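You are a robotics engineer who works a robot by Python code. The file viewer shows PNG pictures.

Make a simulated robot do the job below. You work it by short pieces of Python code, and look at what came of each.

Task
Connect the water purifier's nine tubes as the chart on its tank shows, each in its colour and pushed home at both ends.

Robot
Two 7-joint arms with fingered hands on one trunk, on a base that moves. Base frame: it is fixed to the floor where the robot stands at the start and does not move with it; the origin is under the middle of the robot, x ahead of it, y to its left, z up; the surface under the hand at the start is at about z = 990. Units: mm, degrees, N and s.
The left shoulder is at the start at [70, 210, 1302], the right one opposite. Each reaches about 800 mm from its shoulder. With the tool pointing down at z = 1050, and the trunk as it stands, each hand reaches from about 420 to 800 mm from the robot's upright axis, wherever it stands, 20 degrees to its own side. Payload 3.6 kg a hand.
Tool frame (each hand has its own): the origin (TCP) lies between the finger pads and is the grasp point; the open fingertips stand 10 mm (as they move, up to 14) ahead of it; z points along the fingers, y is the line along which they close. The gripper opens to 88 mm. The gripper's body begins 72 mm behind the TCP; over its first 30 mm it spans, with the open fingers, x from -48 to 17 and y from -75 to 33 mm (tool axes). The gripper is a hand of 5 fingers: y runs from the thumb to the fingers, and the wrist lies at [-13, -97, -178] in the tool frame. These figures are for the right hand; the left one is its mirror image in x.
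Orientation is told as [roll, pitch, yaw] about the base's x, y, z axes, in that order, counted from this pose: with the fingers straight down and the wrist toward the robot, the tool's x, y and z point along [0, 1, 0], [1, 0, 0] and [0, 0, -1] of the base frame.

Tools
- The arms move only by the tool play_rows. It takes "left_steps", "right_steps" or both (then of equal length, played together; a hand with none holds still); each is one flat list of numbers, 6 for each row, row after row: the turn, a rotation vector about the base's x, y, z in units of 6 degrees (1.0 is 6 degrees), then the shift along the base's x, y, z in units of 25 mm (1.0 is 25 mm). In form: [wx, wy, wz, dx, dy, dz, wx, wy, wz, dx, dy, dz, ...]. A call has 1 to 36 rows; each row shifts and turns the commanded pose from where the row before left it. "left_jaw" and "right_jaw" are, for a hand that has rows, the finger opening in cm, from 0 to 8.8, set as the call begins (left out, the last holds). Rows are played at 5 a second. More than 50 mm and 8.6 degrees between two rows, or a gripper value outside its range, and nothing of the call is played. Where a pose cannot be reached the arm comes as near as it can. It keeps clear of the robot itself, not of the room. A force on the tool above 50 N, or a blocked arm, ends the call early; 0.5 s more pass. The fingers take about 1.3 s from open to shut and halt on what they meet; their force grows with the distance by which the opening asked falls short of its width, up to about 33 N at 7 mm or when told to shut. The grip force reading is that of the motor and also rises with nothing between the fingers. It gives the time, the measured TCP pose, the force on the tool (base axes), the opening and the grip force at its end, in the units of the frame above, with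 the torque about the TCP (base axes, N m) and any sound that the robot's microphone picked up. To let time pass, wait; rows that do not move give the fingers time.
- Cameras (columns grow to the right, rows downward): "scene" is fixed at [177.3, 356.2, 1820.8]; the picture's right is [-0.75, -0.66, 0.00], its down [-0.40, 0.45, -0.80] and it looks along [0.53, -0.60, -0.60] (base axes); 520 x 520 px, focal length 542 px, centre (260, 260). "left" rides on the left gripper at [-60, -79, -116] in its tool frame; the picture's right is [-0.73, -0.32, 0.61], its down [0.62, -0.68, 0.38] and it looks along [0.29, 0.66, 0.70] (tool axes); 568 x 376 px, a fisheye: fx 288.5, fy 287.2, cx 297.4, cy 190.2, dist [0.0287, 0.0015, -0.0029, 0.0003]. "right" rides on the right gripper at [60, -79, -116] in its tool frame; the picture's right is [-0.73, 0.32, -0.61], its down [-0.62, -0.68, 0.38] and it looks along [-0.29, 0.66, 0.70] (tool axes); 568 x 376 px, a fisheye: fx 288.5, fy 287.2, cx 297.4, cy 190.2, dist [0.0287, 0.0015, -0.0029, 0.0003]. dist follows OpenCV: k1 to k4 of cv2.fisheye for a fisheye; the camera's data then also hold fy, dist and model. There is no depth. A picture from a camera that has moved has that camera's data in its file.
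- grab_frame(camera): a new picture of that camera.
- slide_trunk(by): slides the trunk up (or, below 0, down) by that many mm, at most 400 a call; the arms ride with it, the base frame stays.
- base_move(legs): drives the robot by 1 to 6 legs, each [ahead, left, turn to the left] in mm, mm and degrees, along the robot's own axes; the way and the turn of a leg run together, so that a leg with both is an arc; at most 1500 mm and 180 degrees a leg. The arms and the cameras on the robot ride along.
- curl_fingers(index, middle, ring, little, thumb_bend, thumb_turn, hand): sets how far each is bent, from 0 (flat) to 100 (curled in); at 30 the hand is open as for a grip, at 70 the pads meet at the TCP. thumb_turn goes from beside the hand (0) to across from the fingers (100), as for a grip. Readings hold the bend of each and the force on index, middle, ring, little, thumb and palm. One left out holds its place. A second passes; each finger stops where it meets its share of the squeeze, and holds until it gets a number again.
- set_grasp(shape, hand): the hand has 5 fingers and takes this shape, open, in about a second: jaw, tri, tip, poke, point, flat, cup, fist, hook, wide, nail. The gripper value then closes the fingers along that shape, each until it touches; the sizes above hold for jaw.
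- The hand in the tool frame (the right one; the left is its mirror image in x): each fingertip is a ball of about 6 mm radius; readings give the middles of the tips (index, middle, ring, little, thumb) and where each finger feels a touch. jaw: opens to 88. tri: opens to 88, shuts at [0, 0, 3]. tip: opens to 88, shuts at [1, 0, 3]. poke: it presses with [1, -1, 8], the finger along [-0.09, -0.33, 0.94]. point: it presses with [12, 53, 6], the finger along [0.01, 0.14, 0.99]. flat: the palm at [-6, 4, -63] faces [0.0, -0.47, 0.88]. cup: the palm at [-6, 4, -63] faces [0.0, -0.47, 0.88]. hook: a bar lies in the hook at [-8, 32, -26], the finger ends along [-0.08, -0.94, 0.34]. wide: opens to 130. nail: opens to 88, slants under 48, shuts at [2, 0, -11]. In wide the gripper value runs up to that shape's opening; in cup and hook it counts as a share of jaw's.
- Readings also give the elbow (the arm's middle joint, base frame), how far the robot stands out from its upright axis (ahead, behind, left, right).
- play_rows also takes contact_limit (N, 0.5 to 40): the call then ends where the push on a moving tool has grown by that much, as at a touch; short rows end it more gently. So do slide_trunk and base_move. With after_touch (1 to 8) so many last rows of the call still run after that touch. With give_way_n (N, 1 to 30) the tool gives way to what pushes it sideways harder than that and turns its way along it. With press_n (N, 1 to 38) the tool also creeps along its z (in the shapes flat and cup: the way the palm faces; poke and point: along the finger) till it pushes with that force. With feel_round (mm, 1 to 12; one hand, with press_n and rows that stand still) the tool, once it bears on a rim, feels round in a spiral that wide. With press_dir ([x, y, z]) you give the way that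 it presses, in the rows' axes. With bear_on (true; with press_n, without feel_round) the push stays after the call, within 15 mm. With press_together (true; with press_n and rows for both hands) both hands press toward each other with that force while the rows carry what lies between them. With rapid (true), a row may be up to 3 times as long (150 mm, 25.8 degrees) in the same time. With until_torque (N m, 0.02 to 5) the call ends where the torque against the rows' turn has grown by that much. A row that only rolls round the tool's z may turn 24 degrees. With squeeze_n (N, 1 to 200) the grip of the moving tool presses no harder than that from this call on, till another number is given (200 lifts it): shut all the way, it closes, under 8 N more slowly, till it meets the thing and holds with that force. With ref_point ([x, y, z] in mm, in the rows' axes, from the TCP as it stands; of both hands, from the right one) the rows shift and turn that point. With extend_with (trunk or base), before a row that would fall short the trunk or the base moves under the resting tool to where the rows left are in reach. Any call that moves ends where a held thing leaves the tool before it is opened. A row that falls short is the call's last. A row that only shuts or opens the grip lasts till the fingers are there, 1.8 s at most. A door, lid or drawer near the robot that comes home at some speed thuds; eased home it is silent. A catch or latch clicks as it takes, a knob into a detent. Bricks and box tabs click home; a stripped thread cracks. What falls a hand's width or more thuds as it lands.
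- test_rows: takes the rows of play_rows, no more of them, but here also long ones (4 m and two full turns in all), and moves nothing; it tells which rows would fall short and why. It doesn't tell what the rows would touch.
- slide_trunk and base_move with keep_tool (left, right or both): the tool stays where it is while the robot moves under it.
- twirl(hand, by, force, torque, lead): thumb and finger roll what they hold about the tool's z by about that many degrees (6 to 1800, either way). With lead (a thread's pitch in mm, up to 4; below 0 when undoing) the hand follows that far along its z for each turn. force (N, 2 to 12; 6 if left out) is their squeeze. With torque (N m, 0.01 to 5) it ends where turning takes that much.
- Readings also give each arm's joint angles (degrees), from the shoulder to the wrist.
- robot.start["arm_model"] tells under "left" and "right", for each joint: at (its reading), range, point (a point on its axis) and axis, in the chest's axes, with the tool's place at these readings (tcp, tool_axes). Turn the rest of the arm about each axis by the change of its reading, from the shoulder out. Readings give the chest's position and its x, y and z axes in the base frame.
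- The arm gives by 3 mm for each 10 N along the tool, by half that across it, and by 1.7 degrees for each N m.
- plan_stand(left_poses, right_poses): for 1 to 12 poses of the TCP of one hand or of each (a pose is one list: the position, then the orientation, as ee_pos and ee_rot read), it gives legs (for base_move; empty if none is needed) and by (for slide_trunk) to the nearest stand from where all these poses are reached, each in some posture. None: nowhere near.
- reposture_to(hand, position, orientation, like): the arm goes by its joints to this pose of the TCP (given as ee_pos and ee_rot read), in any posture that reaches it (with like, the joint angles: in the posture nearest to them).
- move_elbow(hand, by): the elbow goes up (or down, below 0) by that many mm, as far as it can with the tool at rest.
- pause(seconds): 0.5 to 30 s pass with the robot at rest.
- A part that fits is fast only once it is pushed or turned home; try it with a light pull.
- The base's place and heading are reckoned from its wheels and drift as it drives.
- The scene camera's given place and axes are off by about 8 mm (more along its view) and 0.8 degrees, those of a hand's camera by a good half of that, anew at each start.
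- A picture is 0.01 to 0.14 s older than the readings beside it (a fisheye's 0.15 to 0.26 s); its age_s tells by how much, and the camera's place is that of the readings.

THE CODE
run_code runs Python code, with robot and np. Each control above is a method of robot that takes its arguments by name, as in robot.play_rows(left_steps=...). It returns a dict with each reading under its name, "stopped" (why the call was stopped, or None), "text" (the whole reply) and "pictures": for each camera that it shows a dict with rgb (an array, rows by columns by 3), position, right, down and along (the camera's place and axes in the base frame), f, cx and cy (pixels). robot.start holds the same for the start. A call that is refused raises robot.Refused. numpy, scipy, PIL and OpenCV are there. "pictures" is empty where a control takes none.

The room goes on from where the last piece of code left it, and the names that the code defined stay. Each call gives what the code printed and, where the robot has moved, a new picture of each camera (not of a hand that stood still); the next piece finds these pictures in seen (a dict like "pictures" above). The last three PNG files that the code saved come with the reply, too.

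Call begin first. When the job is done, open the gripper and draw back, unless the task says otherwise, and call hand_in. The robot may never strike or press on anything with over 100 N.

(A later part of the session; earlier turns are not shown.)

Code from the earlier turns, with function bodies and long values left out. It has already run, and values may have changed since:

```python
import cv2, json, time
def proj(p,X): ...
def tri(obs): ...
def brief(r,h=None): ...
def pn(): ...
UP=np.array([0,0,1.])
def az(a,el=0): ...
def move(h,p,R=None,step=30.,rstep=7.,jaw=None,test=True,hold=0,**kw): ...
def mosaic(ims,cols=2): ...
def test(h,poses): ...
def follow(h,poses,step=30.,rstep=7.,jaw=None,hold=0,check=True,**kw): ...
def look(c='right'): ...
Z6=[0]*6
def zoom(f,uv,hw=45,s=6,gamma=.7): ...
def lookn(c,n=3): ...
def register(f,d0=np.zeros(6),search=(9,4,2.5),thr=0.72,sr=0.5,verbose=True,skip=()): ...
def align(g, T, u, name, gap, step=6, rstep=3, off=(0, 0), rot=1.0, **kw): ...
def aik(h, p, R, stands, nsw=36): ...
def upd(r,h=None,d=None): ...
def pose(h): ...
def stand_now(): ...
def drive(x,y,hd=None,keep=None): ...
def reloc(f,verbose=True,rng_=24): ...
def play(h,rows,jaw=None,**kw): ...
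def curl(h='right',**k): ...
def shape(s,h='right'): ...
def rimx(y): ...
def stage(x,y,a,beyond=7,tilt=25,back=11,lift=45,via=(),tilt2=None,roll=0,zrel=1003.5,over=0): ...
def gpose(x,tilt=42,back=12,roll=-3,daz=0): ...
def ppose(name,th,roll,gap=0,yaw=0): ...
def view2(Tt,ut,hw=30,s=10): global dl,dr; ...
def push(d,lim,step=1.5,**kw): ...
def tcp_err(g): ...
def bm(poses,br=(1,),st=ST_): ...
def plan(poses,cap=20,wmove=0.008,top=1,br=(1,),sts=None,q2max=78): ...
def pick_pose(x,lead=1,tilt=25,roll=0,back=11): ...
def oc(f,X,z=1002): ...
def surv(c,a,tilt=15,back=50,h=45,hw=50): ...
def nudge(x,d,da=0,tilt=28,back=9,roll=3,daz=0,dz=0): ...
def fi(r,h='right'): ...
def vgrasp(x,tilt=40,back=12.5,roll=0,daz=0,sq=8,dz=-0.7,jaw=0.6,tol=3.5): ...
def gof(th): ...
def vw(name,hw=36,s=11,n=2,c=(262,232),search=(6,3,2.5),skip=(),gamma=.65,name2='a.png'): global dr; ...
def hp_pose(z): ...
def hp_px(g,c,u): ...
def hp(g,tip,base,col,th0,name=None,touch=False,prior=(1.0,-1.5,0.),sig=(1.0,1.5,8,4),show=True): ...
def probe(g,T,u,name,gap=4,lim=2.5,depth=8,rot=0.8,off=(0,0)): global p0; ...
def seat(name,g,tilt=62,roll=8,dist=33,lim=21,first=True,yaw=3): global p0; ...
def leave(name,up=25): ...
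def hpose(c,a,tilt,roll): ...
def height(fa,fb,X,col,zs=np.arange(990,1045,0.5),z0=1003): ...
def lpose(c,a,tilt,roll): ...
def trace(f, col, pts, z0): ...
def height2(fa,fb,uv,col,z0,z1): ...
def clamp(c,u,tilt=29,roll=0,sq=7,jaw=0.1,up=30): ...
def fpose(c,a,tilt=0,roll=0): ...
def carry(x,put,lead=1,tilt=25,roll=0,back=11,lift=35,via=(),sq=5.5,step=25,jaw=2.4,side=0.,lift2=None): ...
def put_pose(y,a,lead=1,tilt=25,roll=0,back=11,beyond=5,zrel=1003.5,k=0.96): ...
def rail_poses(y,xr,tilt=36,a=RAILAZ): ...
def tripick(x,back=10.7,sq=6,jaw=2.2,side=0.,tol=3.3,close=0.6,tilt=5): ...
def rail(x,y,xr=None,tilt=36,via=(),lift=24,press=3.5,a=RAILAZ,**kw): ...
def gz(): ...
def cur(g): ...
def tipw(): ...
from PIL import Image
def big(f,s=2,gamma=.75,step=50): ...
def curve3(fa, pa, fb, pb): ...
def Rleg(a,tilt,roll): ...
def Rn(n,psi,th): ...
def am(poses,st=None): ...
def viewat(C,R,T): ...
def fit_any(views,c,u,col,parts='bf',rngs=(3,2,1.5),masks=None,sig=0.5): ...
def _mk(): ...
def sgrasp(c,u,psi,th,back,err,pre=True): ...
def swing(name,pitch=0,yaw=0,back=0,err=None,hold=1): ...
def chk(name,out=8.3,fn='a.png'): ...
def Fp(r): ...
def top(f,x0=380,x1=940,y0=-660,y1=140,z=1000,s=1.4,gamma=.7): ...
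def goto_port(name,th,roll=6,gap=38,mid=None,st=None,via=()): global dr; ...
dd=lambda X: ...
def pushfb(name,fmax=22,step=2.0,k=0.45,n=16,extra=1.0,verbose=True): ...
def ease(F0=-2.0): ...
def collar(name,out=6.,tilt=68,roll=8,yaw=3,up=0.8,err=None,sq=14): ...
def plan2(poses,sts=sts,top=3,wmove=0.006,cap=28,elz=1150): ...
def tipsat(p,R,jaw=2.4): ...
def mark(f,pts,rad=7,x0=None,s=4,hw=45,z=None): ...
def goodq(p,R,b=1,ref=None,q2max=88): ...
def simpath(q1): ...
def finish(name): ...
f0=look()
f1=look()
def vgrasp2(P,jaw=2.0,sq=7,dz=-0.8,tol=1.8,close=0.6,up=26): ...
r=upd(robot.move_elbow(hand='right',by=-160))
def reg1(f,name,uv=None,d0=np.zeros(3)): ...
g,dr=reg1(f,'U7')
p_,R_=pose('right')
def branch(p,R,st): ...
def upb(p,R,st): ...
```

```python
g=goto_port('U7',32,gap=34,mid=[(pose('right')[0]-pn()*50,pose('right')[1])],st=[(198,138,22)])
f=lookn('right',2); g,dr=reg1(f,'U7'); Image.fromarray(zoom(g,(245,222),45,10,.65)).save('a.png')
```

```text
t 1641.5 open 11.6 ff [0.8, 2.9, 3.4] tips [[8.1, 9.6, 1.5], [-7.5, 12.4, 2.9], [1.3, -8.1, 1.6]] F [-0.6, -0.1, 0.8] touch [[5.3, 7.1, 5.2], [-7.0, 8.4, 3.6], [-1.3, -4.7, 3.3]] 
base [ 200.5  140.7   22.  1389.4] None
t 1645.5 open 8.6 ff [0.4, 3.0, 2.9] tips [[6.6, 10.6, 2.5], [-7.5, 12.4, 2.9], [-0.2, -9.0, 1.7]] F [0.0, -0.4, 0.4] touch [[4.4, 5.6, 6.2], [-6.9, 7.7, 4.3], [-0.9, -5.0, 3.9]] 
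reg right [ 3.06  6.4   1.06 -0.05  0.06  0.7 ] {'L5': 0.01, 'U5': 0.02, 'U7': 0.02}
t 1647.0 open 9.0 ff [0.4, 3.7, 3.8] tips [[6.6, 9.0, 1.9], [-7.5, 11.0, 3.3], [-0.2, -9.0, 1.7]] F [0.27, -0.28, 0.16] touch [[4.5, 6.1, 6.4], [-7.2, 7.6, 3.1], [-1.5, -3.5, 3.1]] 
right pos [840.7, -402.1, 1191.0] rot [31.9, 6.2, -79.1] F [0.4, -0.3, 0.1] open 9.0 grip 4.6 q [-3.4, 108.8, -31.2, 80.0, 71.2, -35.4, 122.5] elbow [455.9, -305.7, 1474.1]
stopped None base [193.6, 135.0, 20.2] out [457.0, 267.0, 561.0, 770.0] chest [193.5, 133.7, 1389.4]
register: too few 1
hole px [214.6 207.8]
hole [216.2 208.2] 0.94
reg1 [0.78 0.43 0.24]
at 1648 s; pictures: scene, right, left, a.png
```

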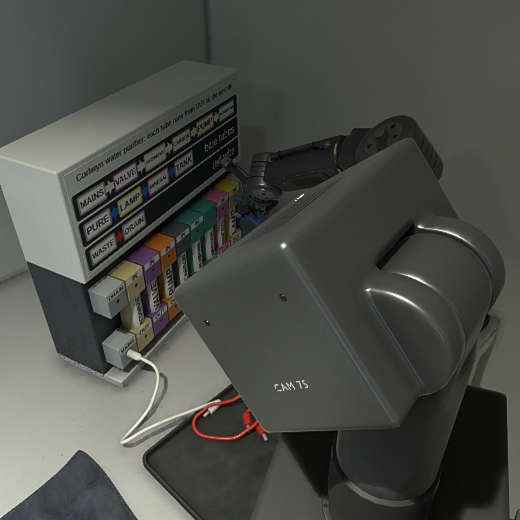

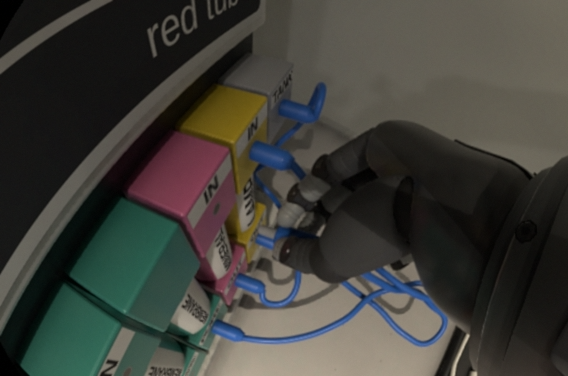

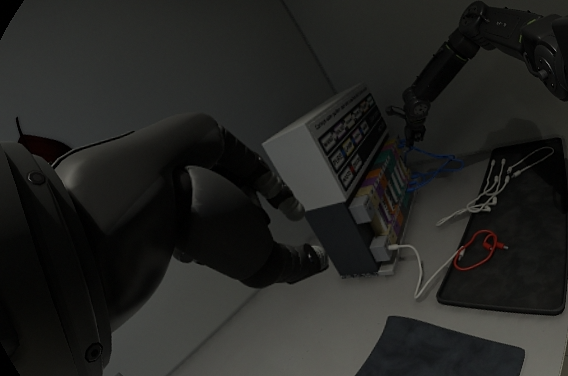

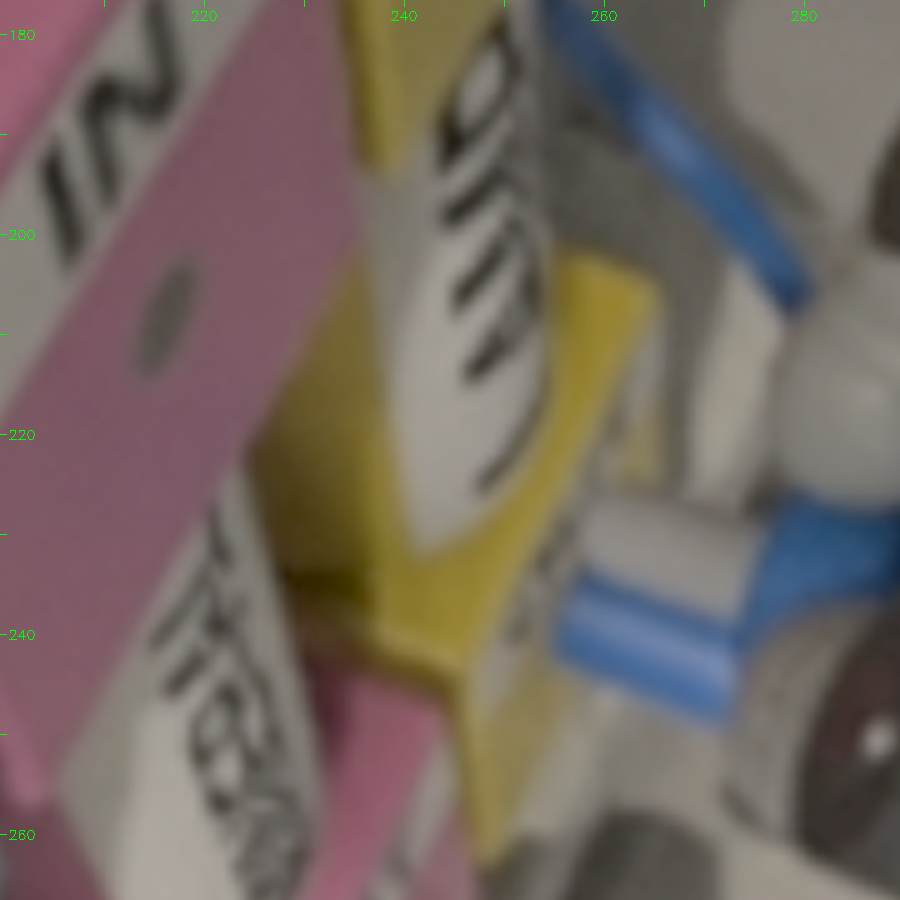

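```python
T,u=hp(g,(256,229.6),(275.3,234.4),'w',35,'U7',prior=(0.8,-4.3,-2.),sig=(1.0,1.0,5,5))
r=align(g,T,u,'U7',3.5,step=7,rstep=3,rot=0.7); p0=pose('right')[0]+3.5*pn(); f0=look()
r=push(11,2.5,step=1.5); fi(r); f1=look()
Image.fromarray(mosaic([zoom(f0,(265,232),30,10,.65),zoom(f1,(265,232),30,10,.65)],2)).save('a.png')
```

```text
front,ey,ev,th,yaw [ 8.3  1.2 -4.1 38.6 -2.4] cost 0.8 nE 0 apex [256.  229.5] base [275.3 234.5]
tip rel port (n,r,up): [-24.88  -0.49  -6.5 ] axis az/el err [ 3.2 -6.4]
pos [850.7, -400.6, 1194.4] rot [34.2, 5.9, -80.2] F [-0.6, -0.4, -0.1] M [0.03, 0.01, 0.01] open 6.6 grip 4.4 ff [0.1, 0.0, 0.0, 0.1, 0.0, 0.0] tips [[7.2, 8.2, 3.3], [-7.0, 8.2, 1.8], [1.4, -3.9, 0.3]] stop stopped in row 4 (right hand): the held thing left the tool; the commanded pose is now the measured one []
Traceback (most recent call last):
  File "code301", line 2, in <module>
    r=align(g,T,u,'U7',3.5,step=7,rstep=3,rot=0.7); p0=pose('right')[0]+3.5*pn(); f0=look()
  File "code59", line 7, in align
    return rel('right',p1-p,np.degrees(ang)*ax,step=step,rstep=rstep,hold=2,**kw)
  File "code26", line 6, in rel
    return play(h,[list(w/n/6)+list(d/n/25)]*n+[[0]*6]*hold,jaw,**kw)
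  File "code91", line 13, in play
    if 'by as much as was asked' not in r['stopped'] and 'feel_round' not in kw: hand_info(r,h); raise Halt(r['stopped'])
                                                                                                 ^^^^^^^^^^^^^^^^^^^^^^^^
Halt: stopped in row 4 (right hand): the held thing left the tool; the commanded pose is now the measured one
at 1651 s; pictures: scene, right, b.png
```

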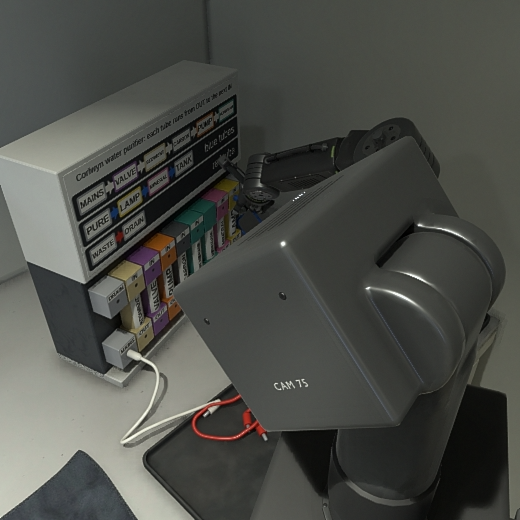

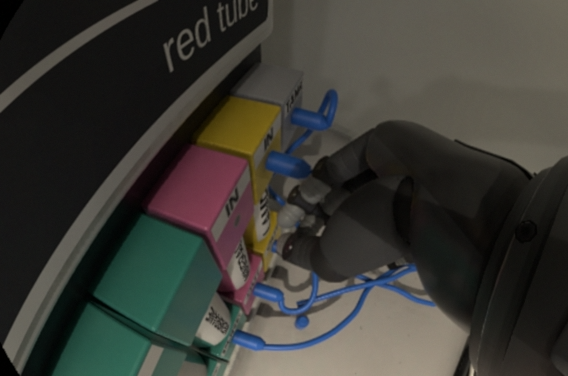

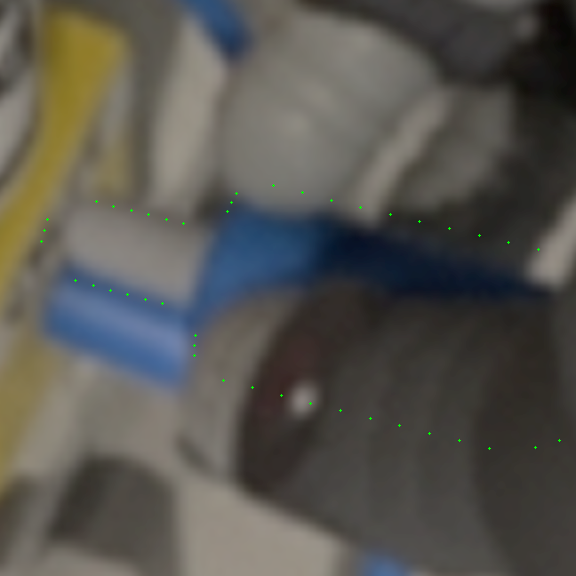

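```python
r=play('right',[Z6]*2,jaw=2.5,squeeze_n=200)
r=follow('right',[(pose('right')[0]-pn()*90+UP*10,pose('right')[1])],step=20,hold=0)
r=upd(robot.move_elbow(hand='right',by=-90)); brief(r,'right')
Pa=hpose((770,-270,1110),5,45,-15); Pb=hpose((790,-235,1050),0,55,-45); am([Pa,Pb]); print(test('right',[hpose((770,-300,1190),10,40,0),Pa]))
```

```text
right pos [760.4, -416.4, 1204.7] rot [33.9, 6.0, -80.2] F [0.6, 0.0, -0.2] open 22.1 grip 0.0 q [59.5, 113.1, -79.0, 96.8, 57.5, -45.0, 120.4] elbow [355.8, -339.8, 1442.0]
stopped None base [193.6, 135.0, 20.2] out [457.0, 267.0, 561.0, 761.0] chest [193.7, 133.8, 1389.2]
[ 768. -270. 1112.] (7, [103, 11, 140, 117, -157, 54, 89], [646, 17, 1433]) (20, [87, -3, 127, 117, 18, -46, -64], [630, 87, 1359])
[ 788. -234. 1051.] (14, [67, -9, 133, 92, -99, 56, 67], [587, 105, 1250]) (14, [67, -9, 133, 92, 81, -56, -113], [587, 105, 1250])
True
at 1658 s; pictures: scene, right
```

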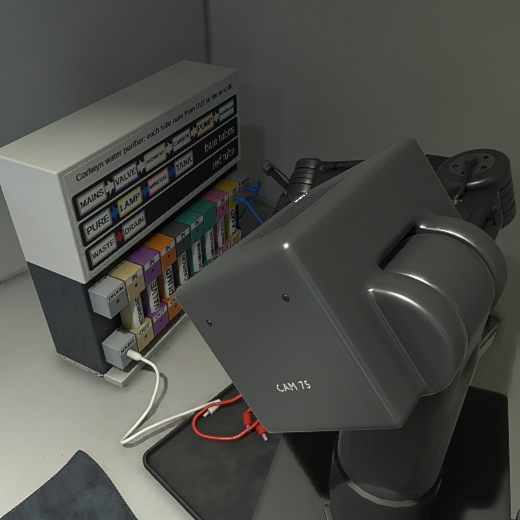

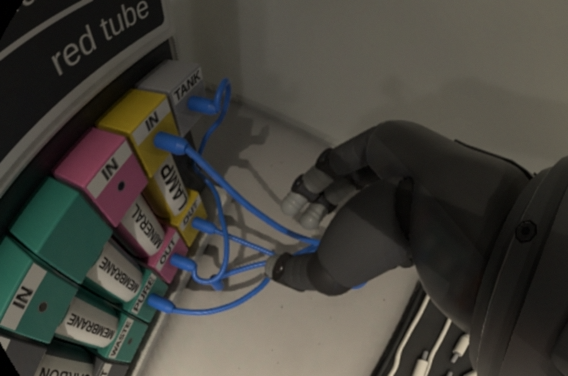

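```python
r=follow('right',[hpose((720,-320,1215),25,35,0)],step=25,hold=0)
r=drive(130,130,0,keep='right'); brief(r,'right')
def lowq(p,R,st=None,q2max=76):
    q,M,el=aik('right',p,R,[stand_now() if st is None else st],72); m=M[0,:,1].copy(); q=q[0,:,1]
    m[(el[0,:,1]<-540)|(el[0,:,2]<1180)|(q[:,2]>15)|(q[:,1]>q2max)|(q[:,1]<15)]=-50; j=m.argmax(); return q[j],m[j]
Pq=hpose((740,-290,1180),25,45,-5); q1,m=lowq(*Pq); print(q1.round(),m); simpath(q1)
```

```text
base [ 127.8  129.4    0.4 1390.3] None
right pos [697.6, -343.6, 1217.7] rot [34.8, -0.2, -66.5] F [-0.6, -0.3, -0.5] open 22.1 grip 0.1 q [63.8, 75.1, -64.8, 100.8, 41.4, -62.8, 111.2] elbow [274.9, -380.6, 1354.7]
stopped None base [119.0, 122.1, -1.6] out [616.0, 267.0, 561.0, 567.0] chest [121.4, 121.4, 1390.3]
[ 76.  74. -92. 102.  21. -52. 138.] 29.476869423512767
0.0 tcp [ 721. -313. 1219.] wrist [ 578. -273. 1357.] elbow [ 301. -368. 1356.]
0.2 tcp [ 726. -311. 1212.] wrist [ 578. -268. 1343.] elbow [ 303. -367. 1357.]
0.4 tcp [ 731. -307. 1204.] wrist [ 578. -263. 1329.] elbow [ 306. -366. 1358.]
0.6 tcp [ 735. -303. 1196.] wrist [ 577. -259. 1316.] elbow [ 308. -366. 1359.]
0.8 tcp [ 738. -298. 1189.] wrist [ 575. -255. 1302.] elbow [ 310. -365. 1361.]
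1.0 tcp [ 739. -292. 1181.] wrist [ 572. -252. 1289.] elbow [ 312. -364. 1362.]
at 1663 s; pictures: scene, right, left
```

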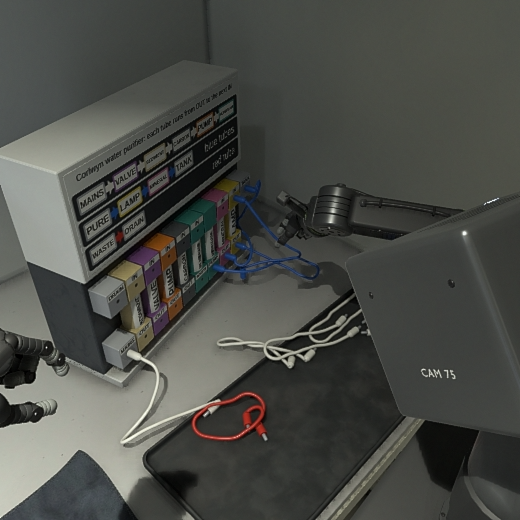

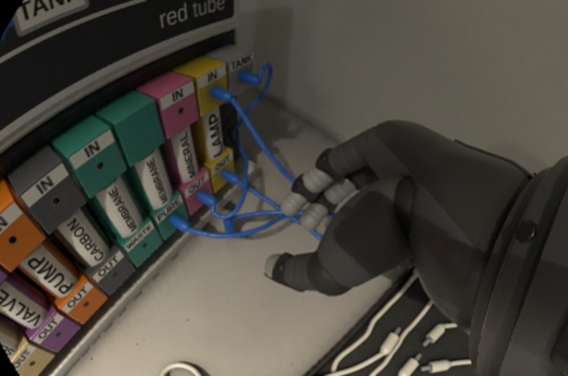

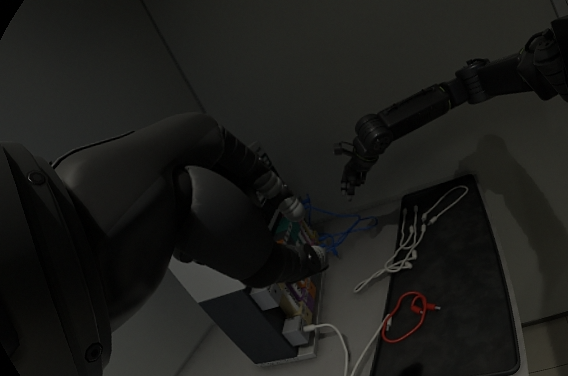

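```python
Pa=hpose((775,-300,1075),-5,58,-30); Pb=hpose((700,-400,1150),22,38,0); Pc=hpose((770,-370,1180),70,15,-15)
print(test('right',[Pa,(Pa[0]+[-30,-20,80],Pa[1]),Pb,Pc]))
r=follow('right',[Pa],step=25,hold=2); f=lookn('right',2); g,d,obs=reloc(f); ga,d,obs=register(lookn('right',2),np.zeros(6),search=(6,3,2.5)); brief(r,'right')
r=follow('right',[(Pa[0]+[-30,-20,80],Pa[1]),Pb],step=25,hold=2); gb,d,obs=register(lookn('right',2),np.zeros(6),search=(6,3,2.5))
r=follow('right',[hpose((740,-470,1170),75,8,-12)],step=25,hold=2); gc,d,obs=register(lookn('right',2),np.zeros(6),search=(6,3,2.5)); brief(r,'right')
Image.fromarray(big(ga)).save('a.png'); Image.fromarray(big(gb)).save('b.png'); Image.fromarray(big(gc)).save('c.png')
```

```text
True
reg right [-4.15 -3.88  0.46 -0.01  0.26 -0.12] {'L4': 0.06, 'L5': 0.08, 'U5': 0.05, 'U7': 0.02}
reg right [ 0.02  0.02  0.46 -0.02  0.26 -0.1 ] {'L4': 0.06, 'L5': 0.08, 'U5': 0.04, 'U7': 0.01}
right pos [749.7, -329.4, 1074.8] rot [58.1, -30.1, -96.7] F [-0.6, 0.7, -1.0] open 22.1 grip 0.0 q [42.9, 42.0, -67.5, 71.5, -29.2, -79.7, 157.8] elbow [353.8, -281.7, 1216.8]
stopped None base [119.1, 122.1, -1.6] out [658.0, 267.0, 562.0, 472.0] chest [122.1, 122.6, 1389.7]
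reg right [ 0.15 -3.45  0.31 -0.05  0.   -0.08] {'L4': 0.02, 'L5': 0.02, 'U7': 0.01}
reg right [ 1.05 -2.11  0.85  0.43 -0.   -0.17] {'L4': 0.04, 'L5': 0.03, 'U7': 0.01}
right pos [712.9, -495.5, 1173.1] rot [8.0, -12.1, -16.9] F [-0.1, 0.2, 0.2] open 22.3 grip 0.0 q [51.5, 62.1, -33.6, 51.6, 77.5, -47.1, -8.1] elbow [312.3, -361.8, 1311.4]
stopped None base [119.1, 122.1, -1.5] out [654.0, 267.0, 561.0, 660.0] chest [121.6, 120.3, 1390.5]
at 1672 s; pictures: scene, right, a.png, b.png, c.png
```

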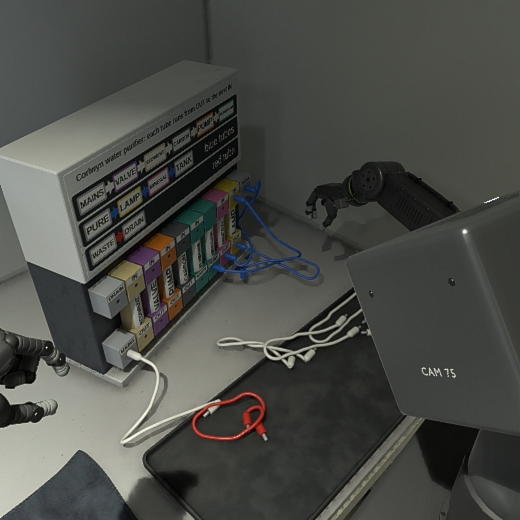

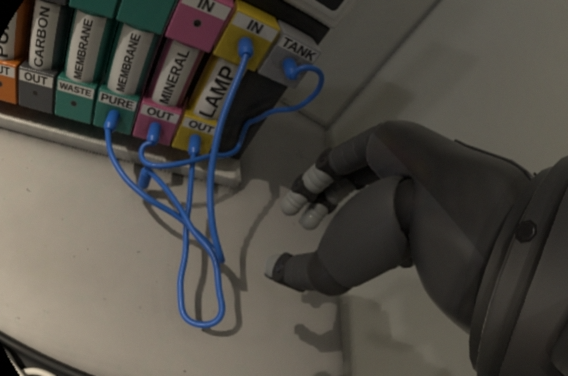

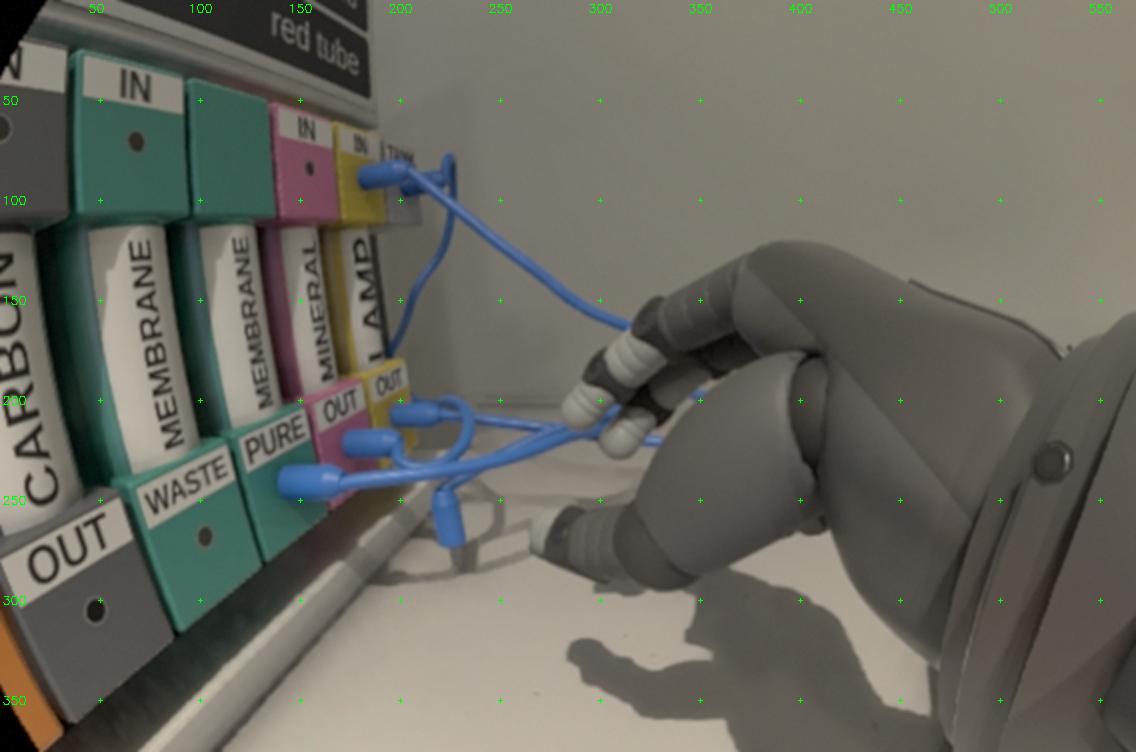

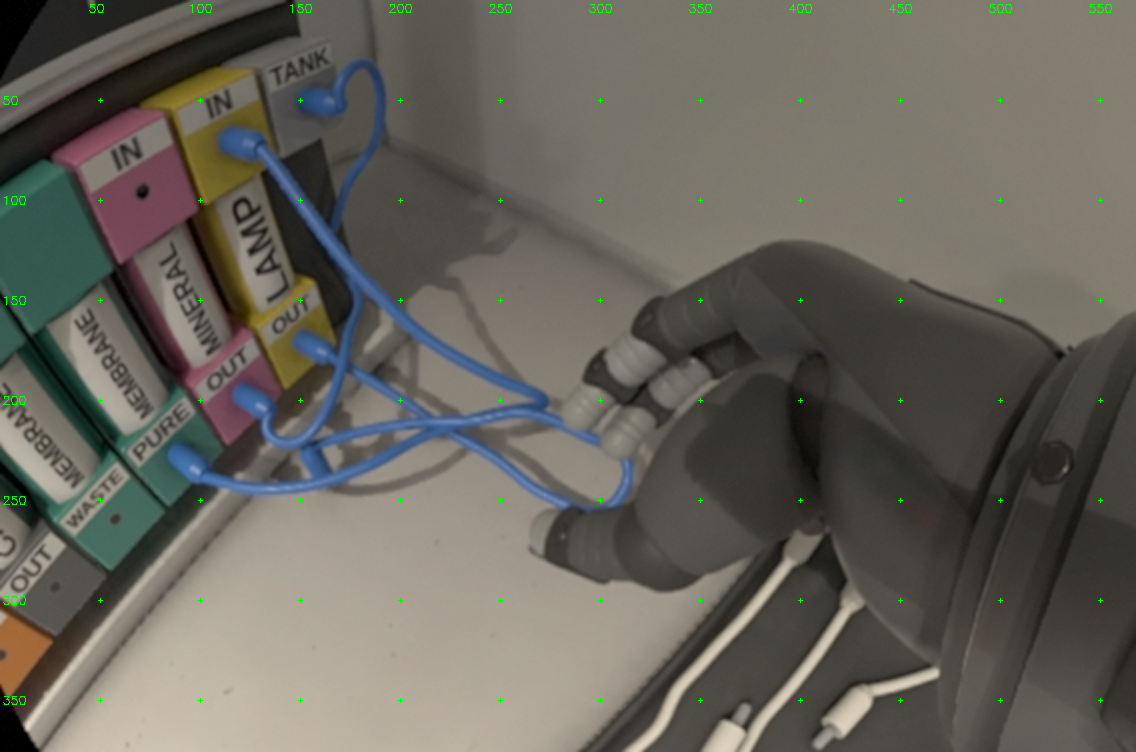

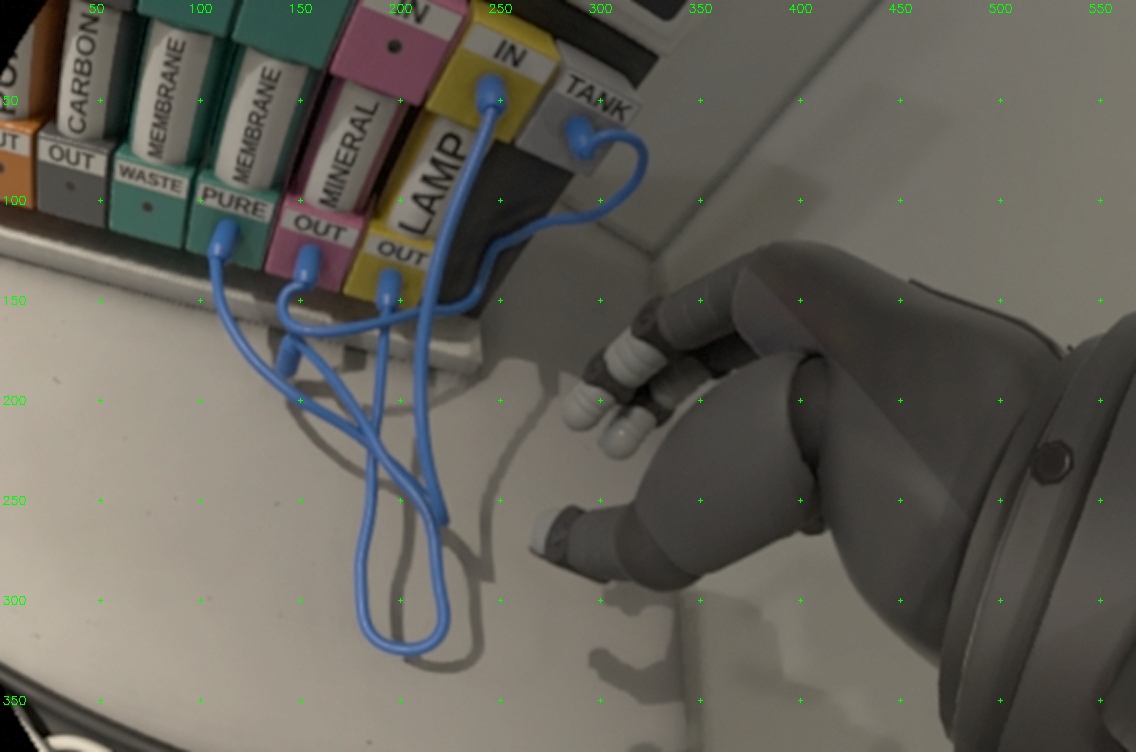

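```python
print('B2 free leg'); Lg=curve3(gc,[(147,169),(160,182),(172,198),(186,221),(200,240),(214,258),(221,290)],gb,[(155,223),(175,216),(200,212),(225,210),(255,205),(272,207),(300,220)])
print('B3 lower'); L3_=curve3(gc,[(109,135),(115,160),(135,186),(160,207),(183,222)],gb,[(100,238),(120,243),(145,245),(170,240),(195,228),(218,215)])
print('B3 upper'); L4_=curve3(gc,[(238,70),(222,115),(213,165),(211,215),(219,250)],gb,[(130,73),(150,100),(175,133),(200,160),(230,180),(260,192),(273,199)])
print('B2 arch'); L5_=curve3(gc,[(193,165),(189,200),(185,240),(181,280),(186,315),(203,326)],gb,[(168,180),(195,197),(225,215),(255,236),(280,250),(297,254),(312,245)])
print(tri([(gc,(147,169)),(gb,(155,223)),(ga,(222,244))]),tri([(gc,(142,187)),(gb,(162,239)),(ga,(226,273))]))
```

```text
B2 free leg
(147, 169) [155. 223.] [ 866. -372. 1040.] [-0.   0.1]
(160, 182) [175. 216.] [ 847. -392. 1051.] [ 0. -0.]
(172, 198) [196. 213.] [ 831. -409. 1054.] [ 0. -0.]
(186, 221) [224. 210.] [ 806. -428. 1062.] [ 0.  -0.1]
(200, 240) [248. 206.] [ 786. -443. 1070.] [ 0. -0.]
(214, 258) [266. 206.] [ 782. -462. 1057.] [ 0.  -0.1]
(221, 290) [293. 217.] [ 759. -476. 1046.] [ 0.  -0.1]
B3 lower
(109, 135) [106. 240.] [ 877. -318. 1052.] [ 0. -0.]
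(115, 160) [134. 244.] [ 850. -340. 1051.] [ 0.  -0.1]
(135, 186) [164. 241.] [ 847. -367. 1029.] [ 0. -0.]
(160, 207) [199. 226.] [ 817. -401. 1052.] [ 0. -0.]
(183, 222) [218. 215.] [ 821. -428. 1040.] [ 0.3 -1. ]
B3 upper
(238, 70) [140.  87.] [ 880. -413. 1180.] [ 0. -0.]
(222, 115) [168. 123.] [ 853. -418. 1149.] [ 0. -0.]
(213, 165) [198. 158.] [ 834. -430. 1112.] [ 0.  -0.1]
(211, 215) [238. 183.] [ 796. -442. 1095.] [ 0.  -0.1]
(219, 250) [266. 195.] [ 778. -459. 1079.] [ 0.  -0.1]
B2 arch
(193, 165) [173. 183.] [ 889. -417. 1051.] [ 0.  -0.1]
(189, 200) [203. 202.] [ 844. -426. 1046.] [ 0.  -0.1]
(185, 240) [236. 222.] [ 801. -435. 1039.] [ 0.  -0.1]
(181, 280) [267. 243.] [ 763. -441. 1033.] [ 0.  -0.1]
(186, 315) [297. 254.] [ 733. -453. 1030.] [ 0.  -0.1]
(203, 326) [312. 245.] [ 726. -468. 1036.] [ 0.1 -0.5]
(array([ 871.61, -371.94, 1034.14]), [array([0.7, 0.2]), array([-0.8,  0.4]), array([ 0.4, -0. ])]) (array([ 872.51, -371.11, 1002.9 ]), [array([ 0.1, -1.1]), array([ 0. , -0.1]), array([1.1, 0.7])])
at 1672 s; pictures: none, as the robot has not moved
```

```python
G=np.array([847,-392,1051.]); P=hpose(G-UP*4,45,24,0)
s=plan2([P,hpose((820,-340,1125),60,20,0),hpose((765,-335,1030),90,5,0)],top=2)
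```

```text
stand [180. 100.   0.] margin 43 now -50 [[53, 47, -52, 45, 57, -37, 50], [57, 62, -75, 70, 81, -34, 9]]
stand [180.  80.   0.] margin 44 now -50 [[71, 51, -96, 51, 70, -27, 70], [59, 63, -79, 73, 76, -33, 16]]
at 1672 s; pictures: none, as the robot has not moved
```

```python
r=follow('right',[hpose((770,-370,1170),55,24,0)],step=25,hold=0)
play('right',[Z6],squeeze_n=200); shape('tip'); play('right',[Z6]*2,jaw=1.8)
r=drive(195,90,0,keep='right'); f=lookn('right',2); g,d,obs=reloc(f); brief(r,'right')
r=follow('right',[(P[0]+[-35,-5,65],P[1])],step=20,hold=2); ga,d,obs=register(lookn('right',2),np.zeros(6),search=(6,3,2.5))
r=follow('right',[(P[0]+[-5,0,32],P[1])],step=15,hold=2); gb,d,obs=register(lookn('right',2),np.zeros(6),search=(6,3,2.5)); brief(r,'right')
def markpx(f,pts,uvc=(265,225),hw=90,s=4):
    im=zoom(f,uvc,hw,s,.65)
    for X in pts:
        uv=proj(f,X)[0]; cv2.drawMarker(im,(int((uv[0]-int(uvc[0]-hw)+.5)*s),int((uv[1]-int(uvc[1]-hw)+.5)*s)),(255,255,0),cv2.MARKER_CROSS,9,1)
    return im
Image.fromarray(mosaic([markpx(v,[G,Lg[0],Lg[2],Lg[3]]) for v in (ga,gb)],2)).save('a.png')
```

```text
base [ 193.4   90.9    0.1 1389. ] None
reg right [ 2.36 -3.61 -0.58  0.03  0.08  0.  ] {'L3': 0.02, 'L4': 0.03, 'L5': 0.07, 'U4': 0.07, 'U5': 0.05, 'U7': 0.07}
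right pos [744.9, -394.8, 1174.0] rot [24.1, -0.2, -37.1] F [-0.3, 0.1, -0.6] open 17.3 grip 0.2 q [38.4, 73.9, -37.1, 91.5, 62.0, -51.7, 59.4] elbow [325.0, -424.9, 1324.7]
stopped None base [187.3, 84.7, -1.9] out [603.0, 267.0, 562.0, 564.0] chest [191.2, 83.7, 1389.0]
reg right [-1.87  1.    1.3   0.08  0.07  0.02] {'L4': 0.07, 'L5': 0.08, 'U7': 0.01}
register: too few 1
right pos [815.3, -416.6, 1082.2] rot [23.9, 0.0, -47.1] F [-1.1, 0.4, 0.5] open 17.3 grip 0.0 q [44.2, 53.9, -40.5, 65.6, 47.0, -47.2, 60.9] elbow [394.5, -369.8, 1264.0]
stopped None base [187.2, 84.7, -1.9] out [670.0, 267.0, 562.0, 546.0] chest [191.2, 83.3, 1388.4]
at 1681 s; pictures: scene, right, left, a.png
```

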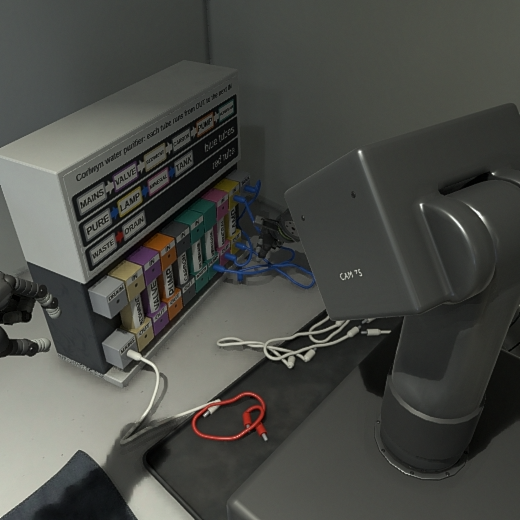

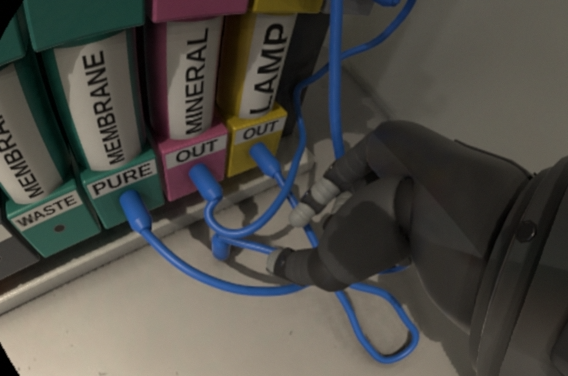

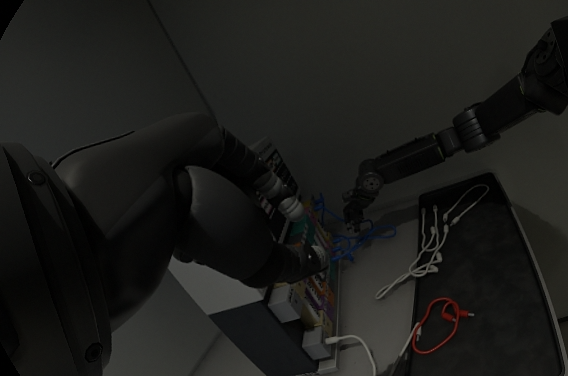

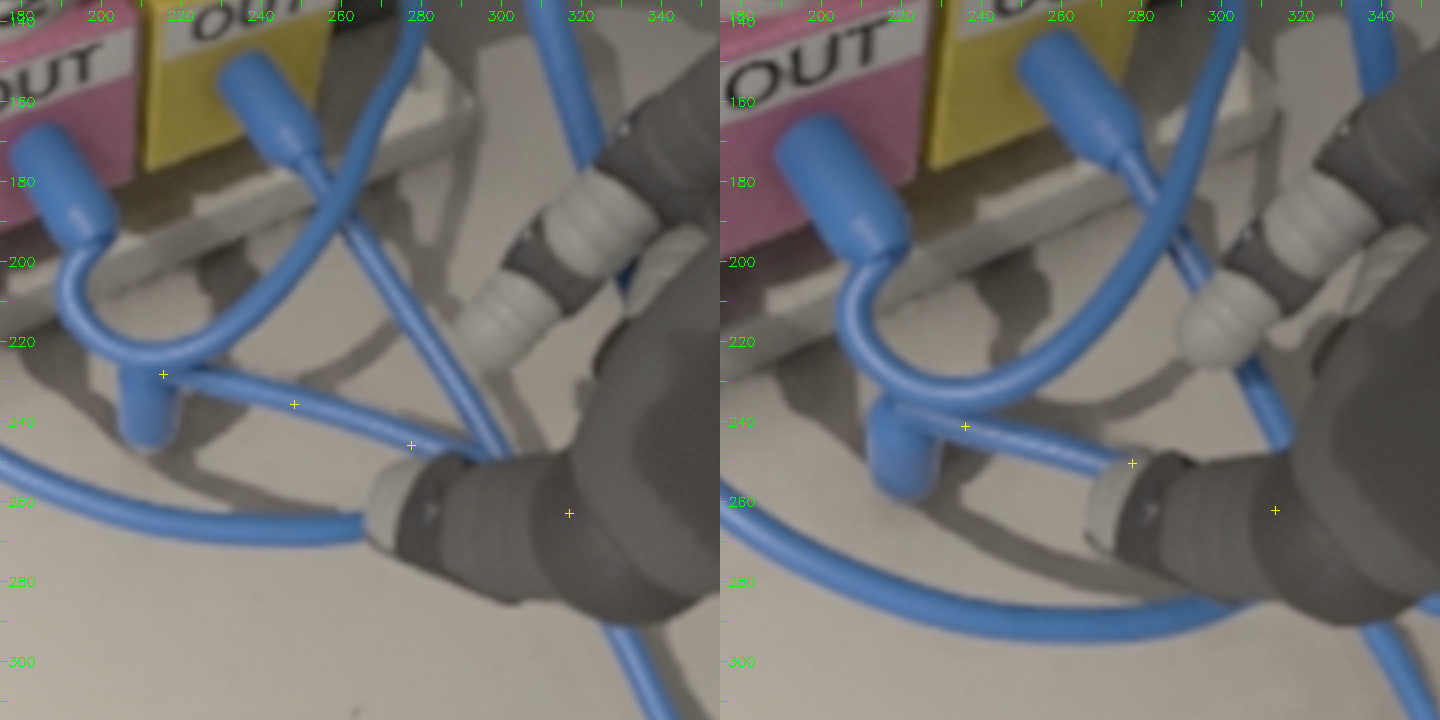

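```python
r=move('right',P[0]+[1,0,0],P[1],step=4,contact_limit=2,hold=1); f0=look(); fi(r)
r=play('right',[Z6]*6,jaw=0,squeeze_n=5); f1=look(); fi(r)
r=follow('right',[hpose((828,-388,1062),50,24,0),hpose((815,-375,1100),55,22,0)],step=8,hold=2); f2=look(); fi(r)
Image.fromarray(mosaic([zoom(v,(265,230),75,3,.65) for v in (f0,f1,f2)],3)).save('a.png')
```

```text
t 1683.9 open 17.3 ff [0.0, 0.0, 0.1] tips [[-0.6, 15.2, 2.2], [-7.6, -2.4, -39.1], [-0.5, -16.2, 3.2]] F [0.6, 0.6, -0.5] touch [] 
t 1686.4 open 0.2 ff [0.0, 0.1, 0.1] tips [[1.7, 2.5, 3.2], [-8.3, -2.5, -48.5], [-0.6, -4.2, 3.2]] F [-0.17, 0.3, 0.18] touch [] 
t 1689.2 open 0.2 ff [0.1, 0.1, 0.0] tips [[0.6, 2.8, 4.3], [-7.6, -2.7, -44.6], [-0.8, -5.2, 2.9]] F [0.13, 0.21, 0.16] touch []
at 1689 s; pictures: scene, right, a.png
```

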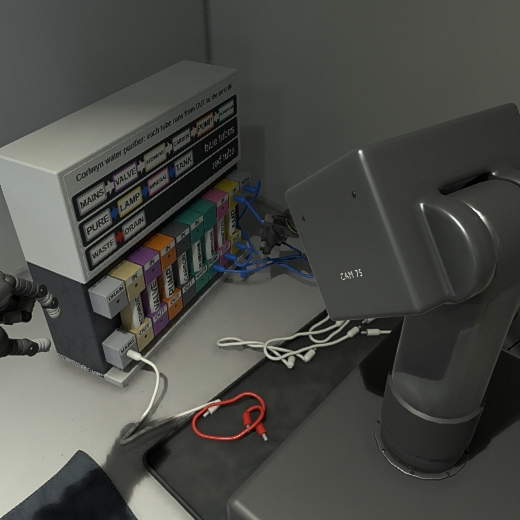

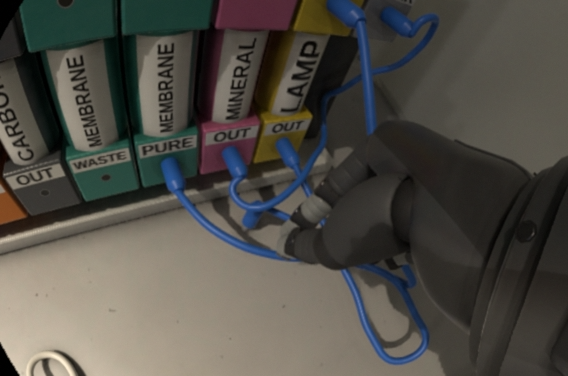

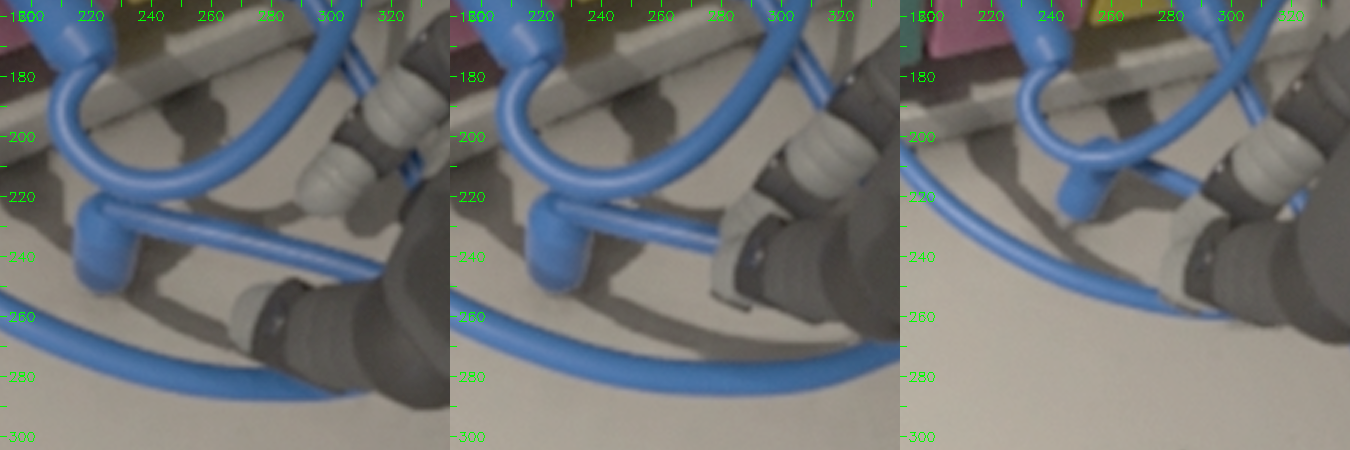

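```python
r=play('right',[Z6]*3,jaw=1.9,squeeze_n=200)
r=follow('right',[hpose((790,-400,1140),62,15,5)],step=20,hold=2); ga,d,obs=register(lookn('right',2),np.zeros(6),search=(6,3,2.5))
r=follow('right',[hpose((780,-340,1125),35,35,-15),hpose((785,-325,1085),18,48,-30)],step=20,hold=2); gb,d,obs=register(lookn('right',2),np.zeros(6),search=(6,3,2.5)); brief(r,'right')
Image.fromarray(mosaic([zoom(v,proj(v,np.array([845,-390,1040.]))[0],70,5,.65) for v in (ga,gb)],2)).save('a.png')
```

```text
reg right [-0.48  2.71 -0.91  0.11 -0.11 -0.3 ] {'L4': 0.02, 'L5': 0.06, 'U5': 0.05, 'U7': 0.05}
reg right [-2.55  1.62  0.69  0.01  0.26  0.11] {'L4': 0.1, 'L5': 0.03, 'U4': 0.1, 'U5': 0.02, 'U7': 0.07}
right pos [759.8, -347.3, 1088.9] rot [47.8, -29.9, -74.0] F [0.4, 0.4, -0.7] open 19.5 grip 0.1 q [13.5, 50.1, -33.3, 98.2, -33.9, -61.7, 133.8] elbow [315.3, -354.1, 1190.5]
stopped None base [187.2, 84.7, -1.9] out [603.0, 267.0, 562.0, 513.0] chest [190.6, 84.2, 1388.4]
at 1696 s; pictures: scene, right, a.png
```

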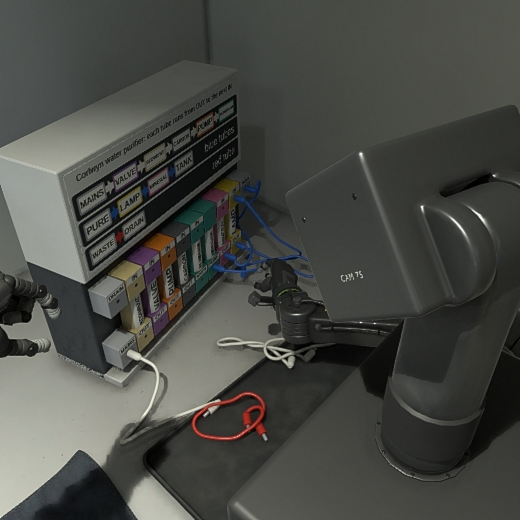

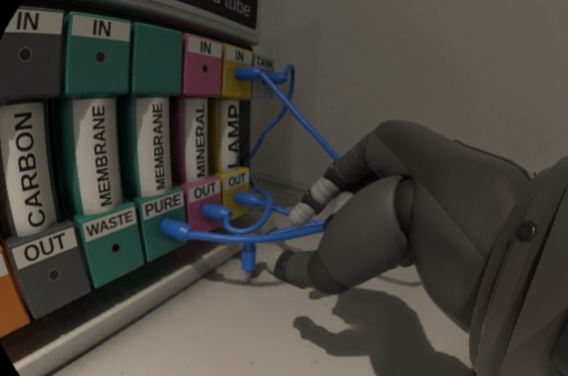

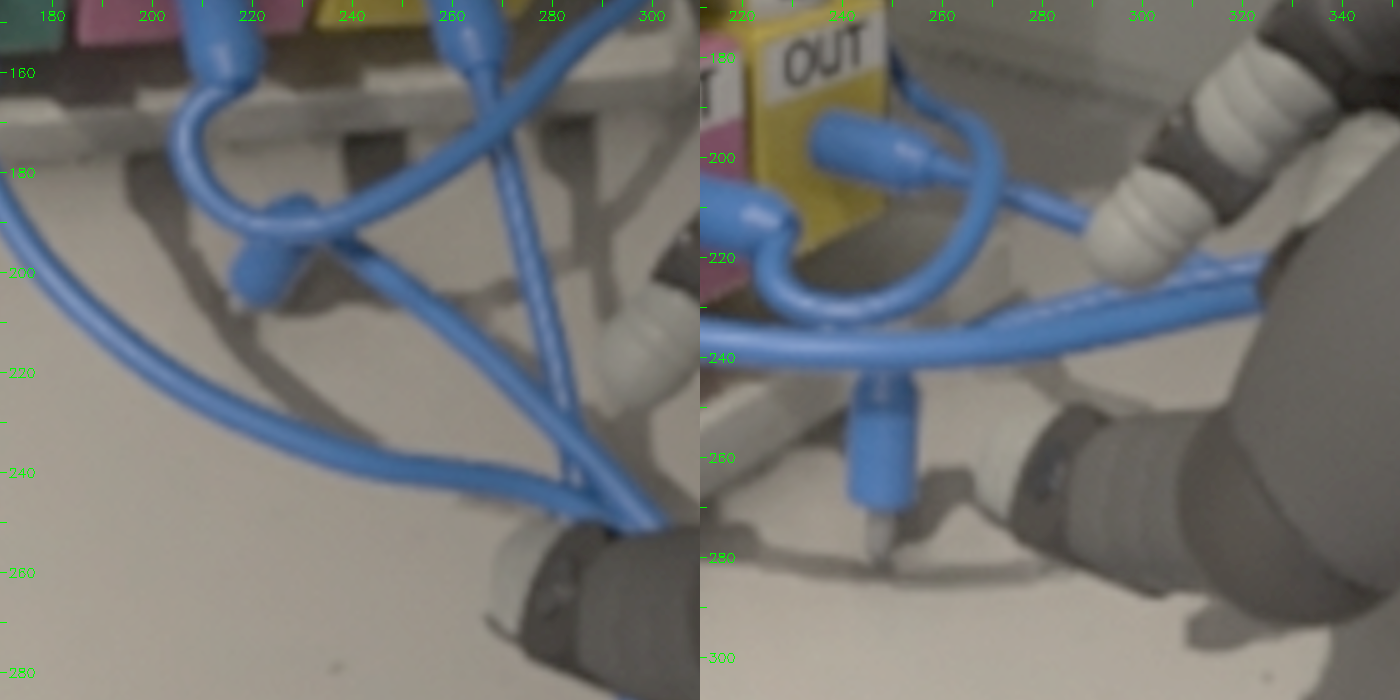

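```python
Lg=curve3(ga,[(229,188),(240,195),(252,204),(264,215),(277,227),(290,241)],gb,[(248,242),(258,238),(270,234),(285,229.5),(300,226),(315,223),(324,221.5)])
L3_=curve3(ga,[(172,187),(190,212),(215,229),(245,239),(270,243),(288,247)],gb,[(190,233),(212,236),(235,237.5),(260,238),(285,235),(305,231),(324,227)])
print(tri([(ga,(217,206)),(gb,(247.7,280))]))
```

```text
(229, 188) [249. 242.] [ 880. -381. 1029.] [-0. -0.]
(240, 195) [263. 236.] [ 870. -391. 1035.] [-0. -0.]
(252, 204) [280. 231.] [ 858. -401. 1041.] [-0. -0.]
(264, 215) [297. 227.] [ 845. -411. 1046.] [-0. -0.]
(277, 227) [315. 223.] [ 832. -421. 1051.] [-0. -0.]
(290, 241) [324. 222.] [ 823. -430. 1051.] [-2.4 -4.2]
(172, 187) [216. 236.] [ 858. -328. 1059.] [-0.  -0.1]
(190, 212) [252. 238.] [ 836. -345. 1060.] [-0. -0.]
(215, 229) [283. 235.] [ 823. -365. 1060.] [-0. -0.]
(245, 239) [309. 230.] [ 817. -390. 1058.] [-0. -0.]
(270, 243) [324. 227.] [ 816. -412. 1054.] [-0.3 -0.5]
(288, 247) [324. 227.] [ 820. -428. 1047.] [-3.1 -5.5]
(array([ 877.56, -375.16,  989.39]), [array([0.5, 0.8]), array([-1. , -0.4])])
at 1696 s; pictures: none, as the robot has not moved
```

```python
G=np.array([853,-404.5,1042.5]); err=np.array([-1.5,2,0]); P=hpose(G-UP*6+az(130)*1.5-err,40,22,0)
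r=follow('right',[hpose((800,-360,1120),35,30,-10),(P[0]+[-12,0,60],P[1]),(P[0]+[-4,0,25],P[1])],step=20,hold=1,jaw=1.6)
r=move('right',P[0],P[1],step=4,contact_limit=2,hold=1); f0=look(); fi(r)
r=play('right',[Z6]*6,jaw=0,squeeze_n=5); f1=look(); fi(r)
r=follow('right',[hpose((838,-400,1050),45,22,0),hpose((825,-388,1080),50,22,0)],step=8,hold=2); f2=look(); fi(r)
Image.fromarray(mosaic([zoom(v,(275,225),75,3,.65) for v in (f0,f1,f2)],3)).save('a.png')
```

```text
t 1701.0 open 18.4 ff [0.1, 0.0, 0.1] tips [[-0.2, 14.0, 2.4], [-7.2, -3.2, -40.0], [-0.3, -15.4, 2.6]] F [0.0, 1.0, 2.1] touch [] 
t 1703.4 open 0.2 ff [0.1, 0.1, 0.0] tips [[1.9, 1.7, 3.0], [-6.7, -2.6, -45.5], [-1.8, -1.7, 2.8]] F [-0.17, 0.11, 0.78] touch [] 
t 1705.7 open 0.2 ff [0.1, 0.0, 0.1] tips [[1.9, 1.7, 3.0], [-7.2, -2.3, -48.1], [-1.8, -1.7, 2.8]] F [-0.26, 0.15, 0.13] touch []
at 1706 s; pictures: scene, right, a.png
```

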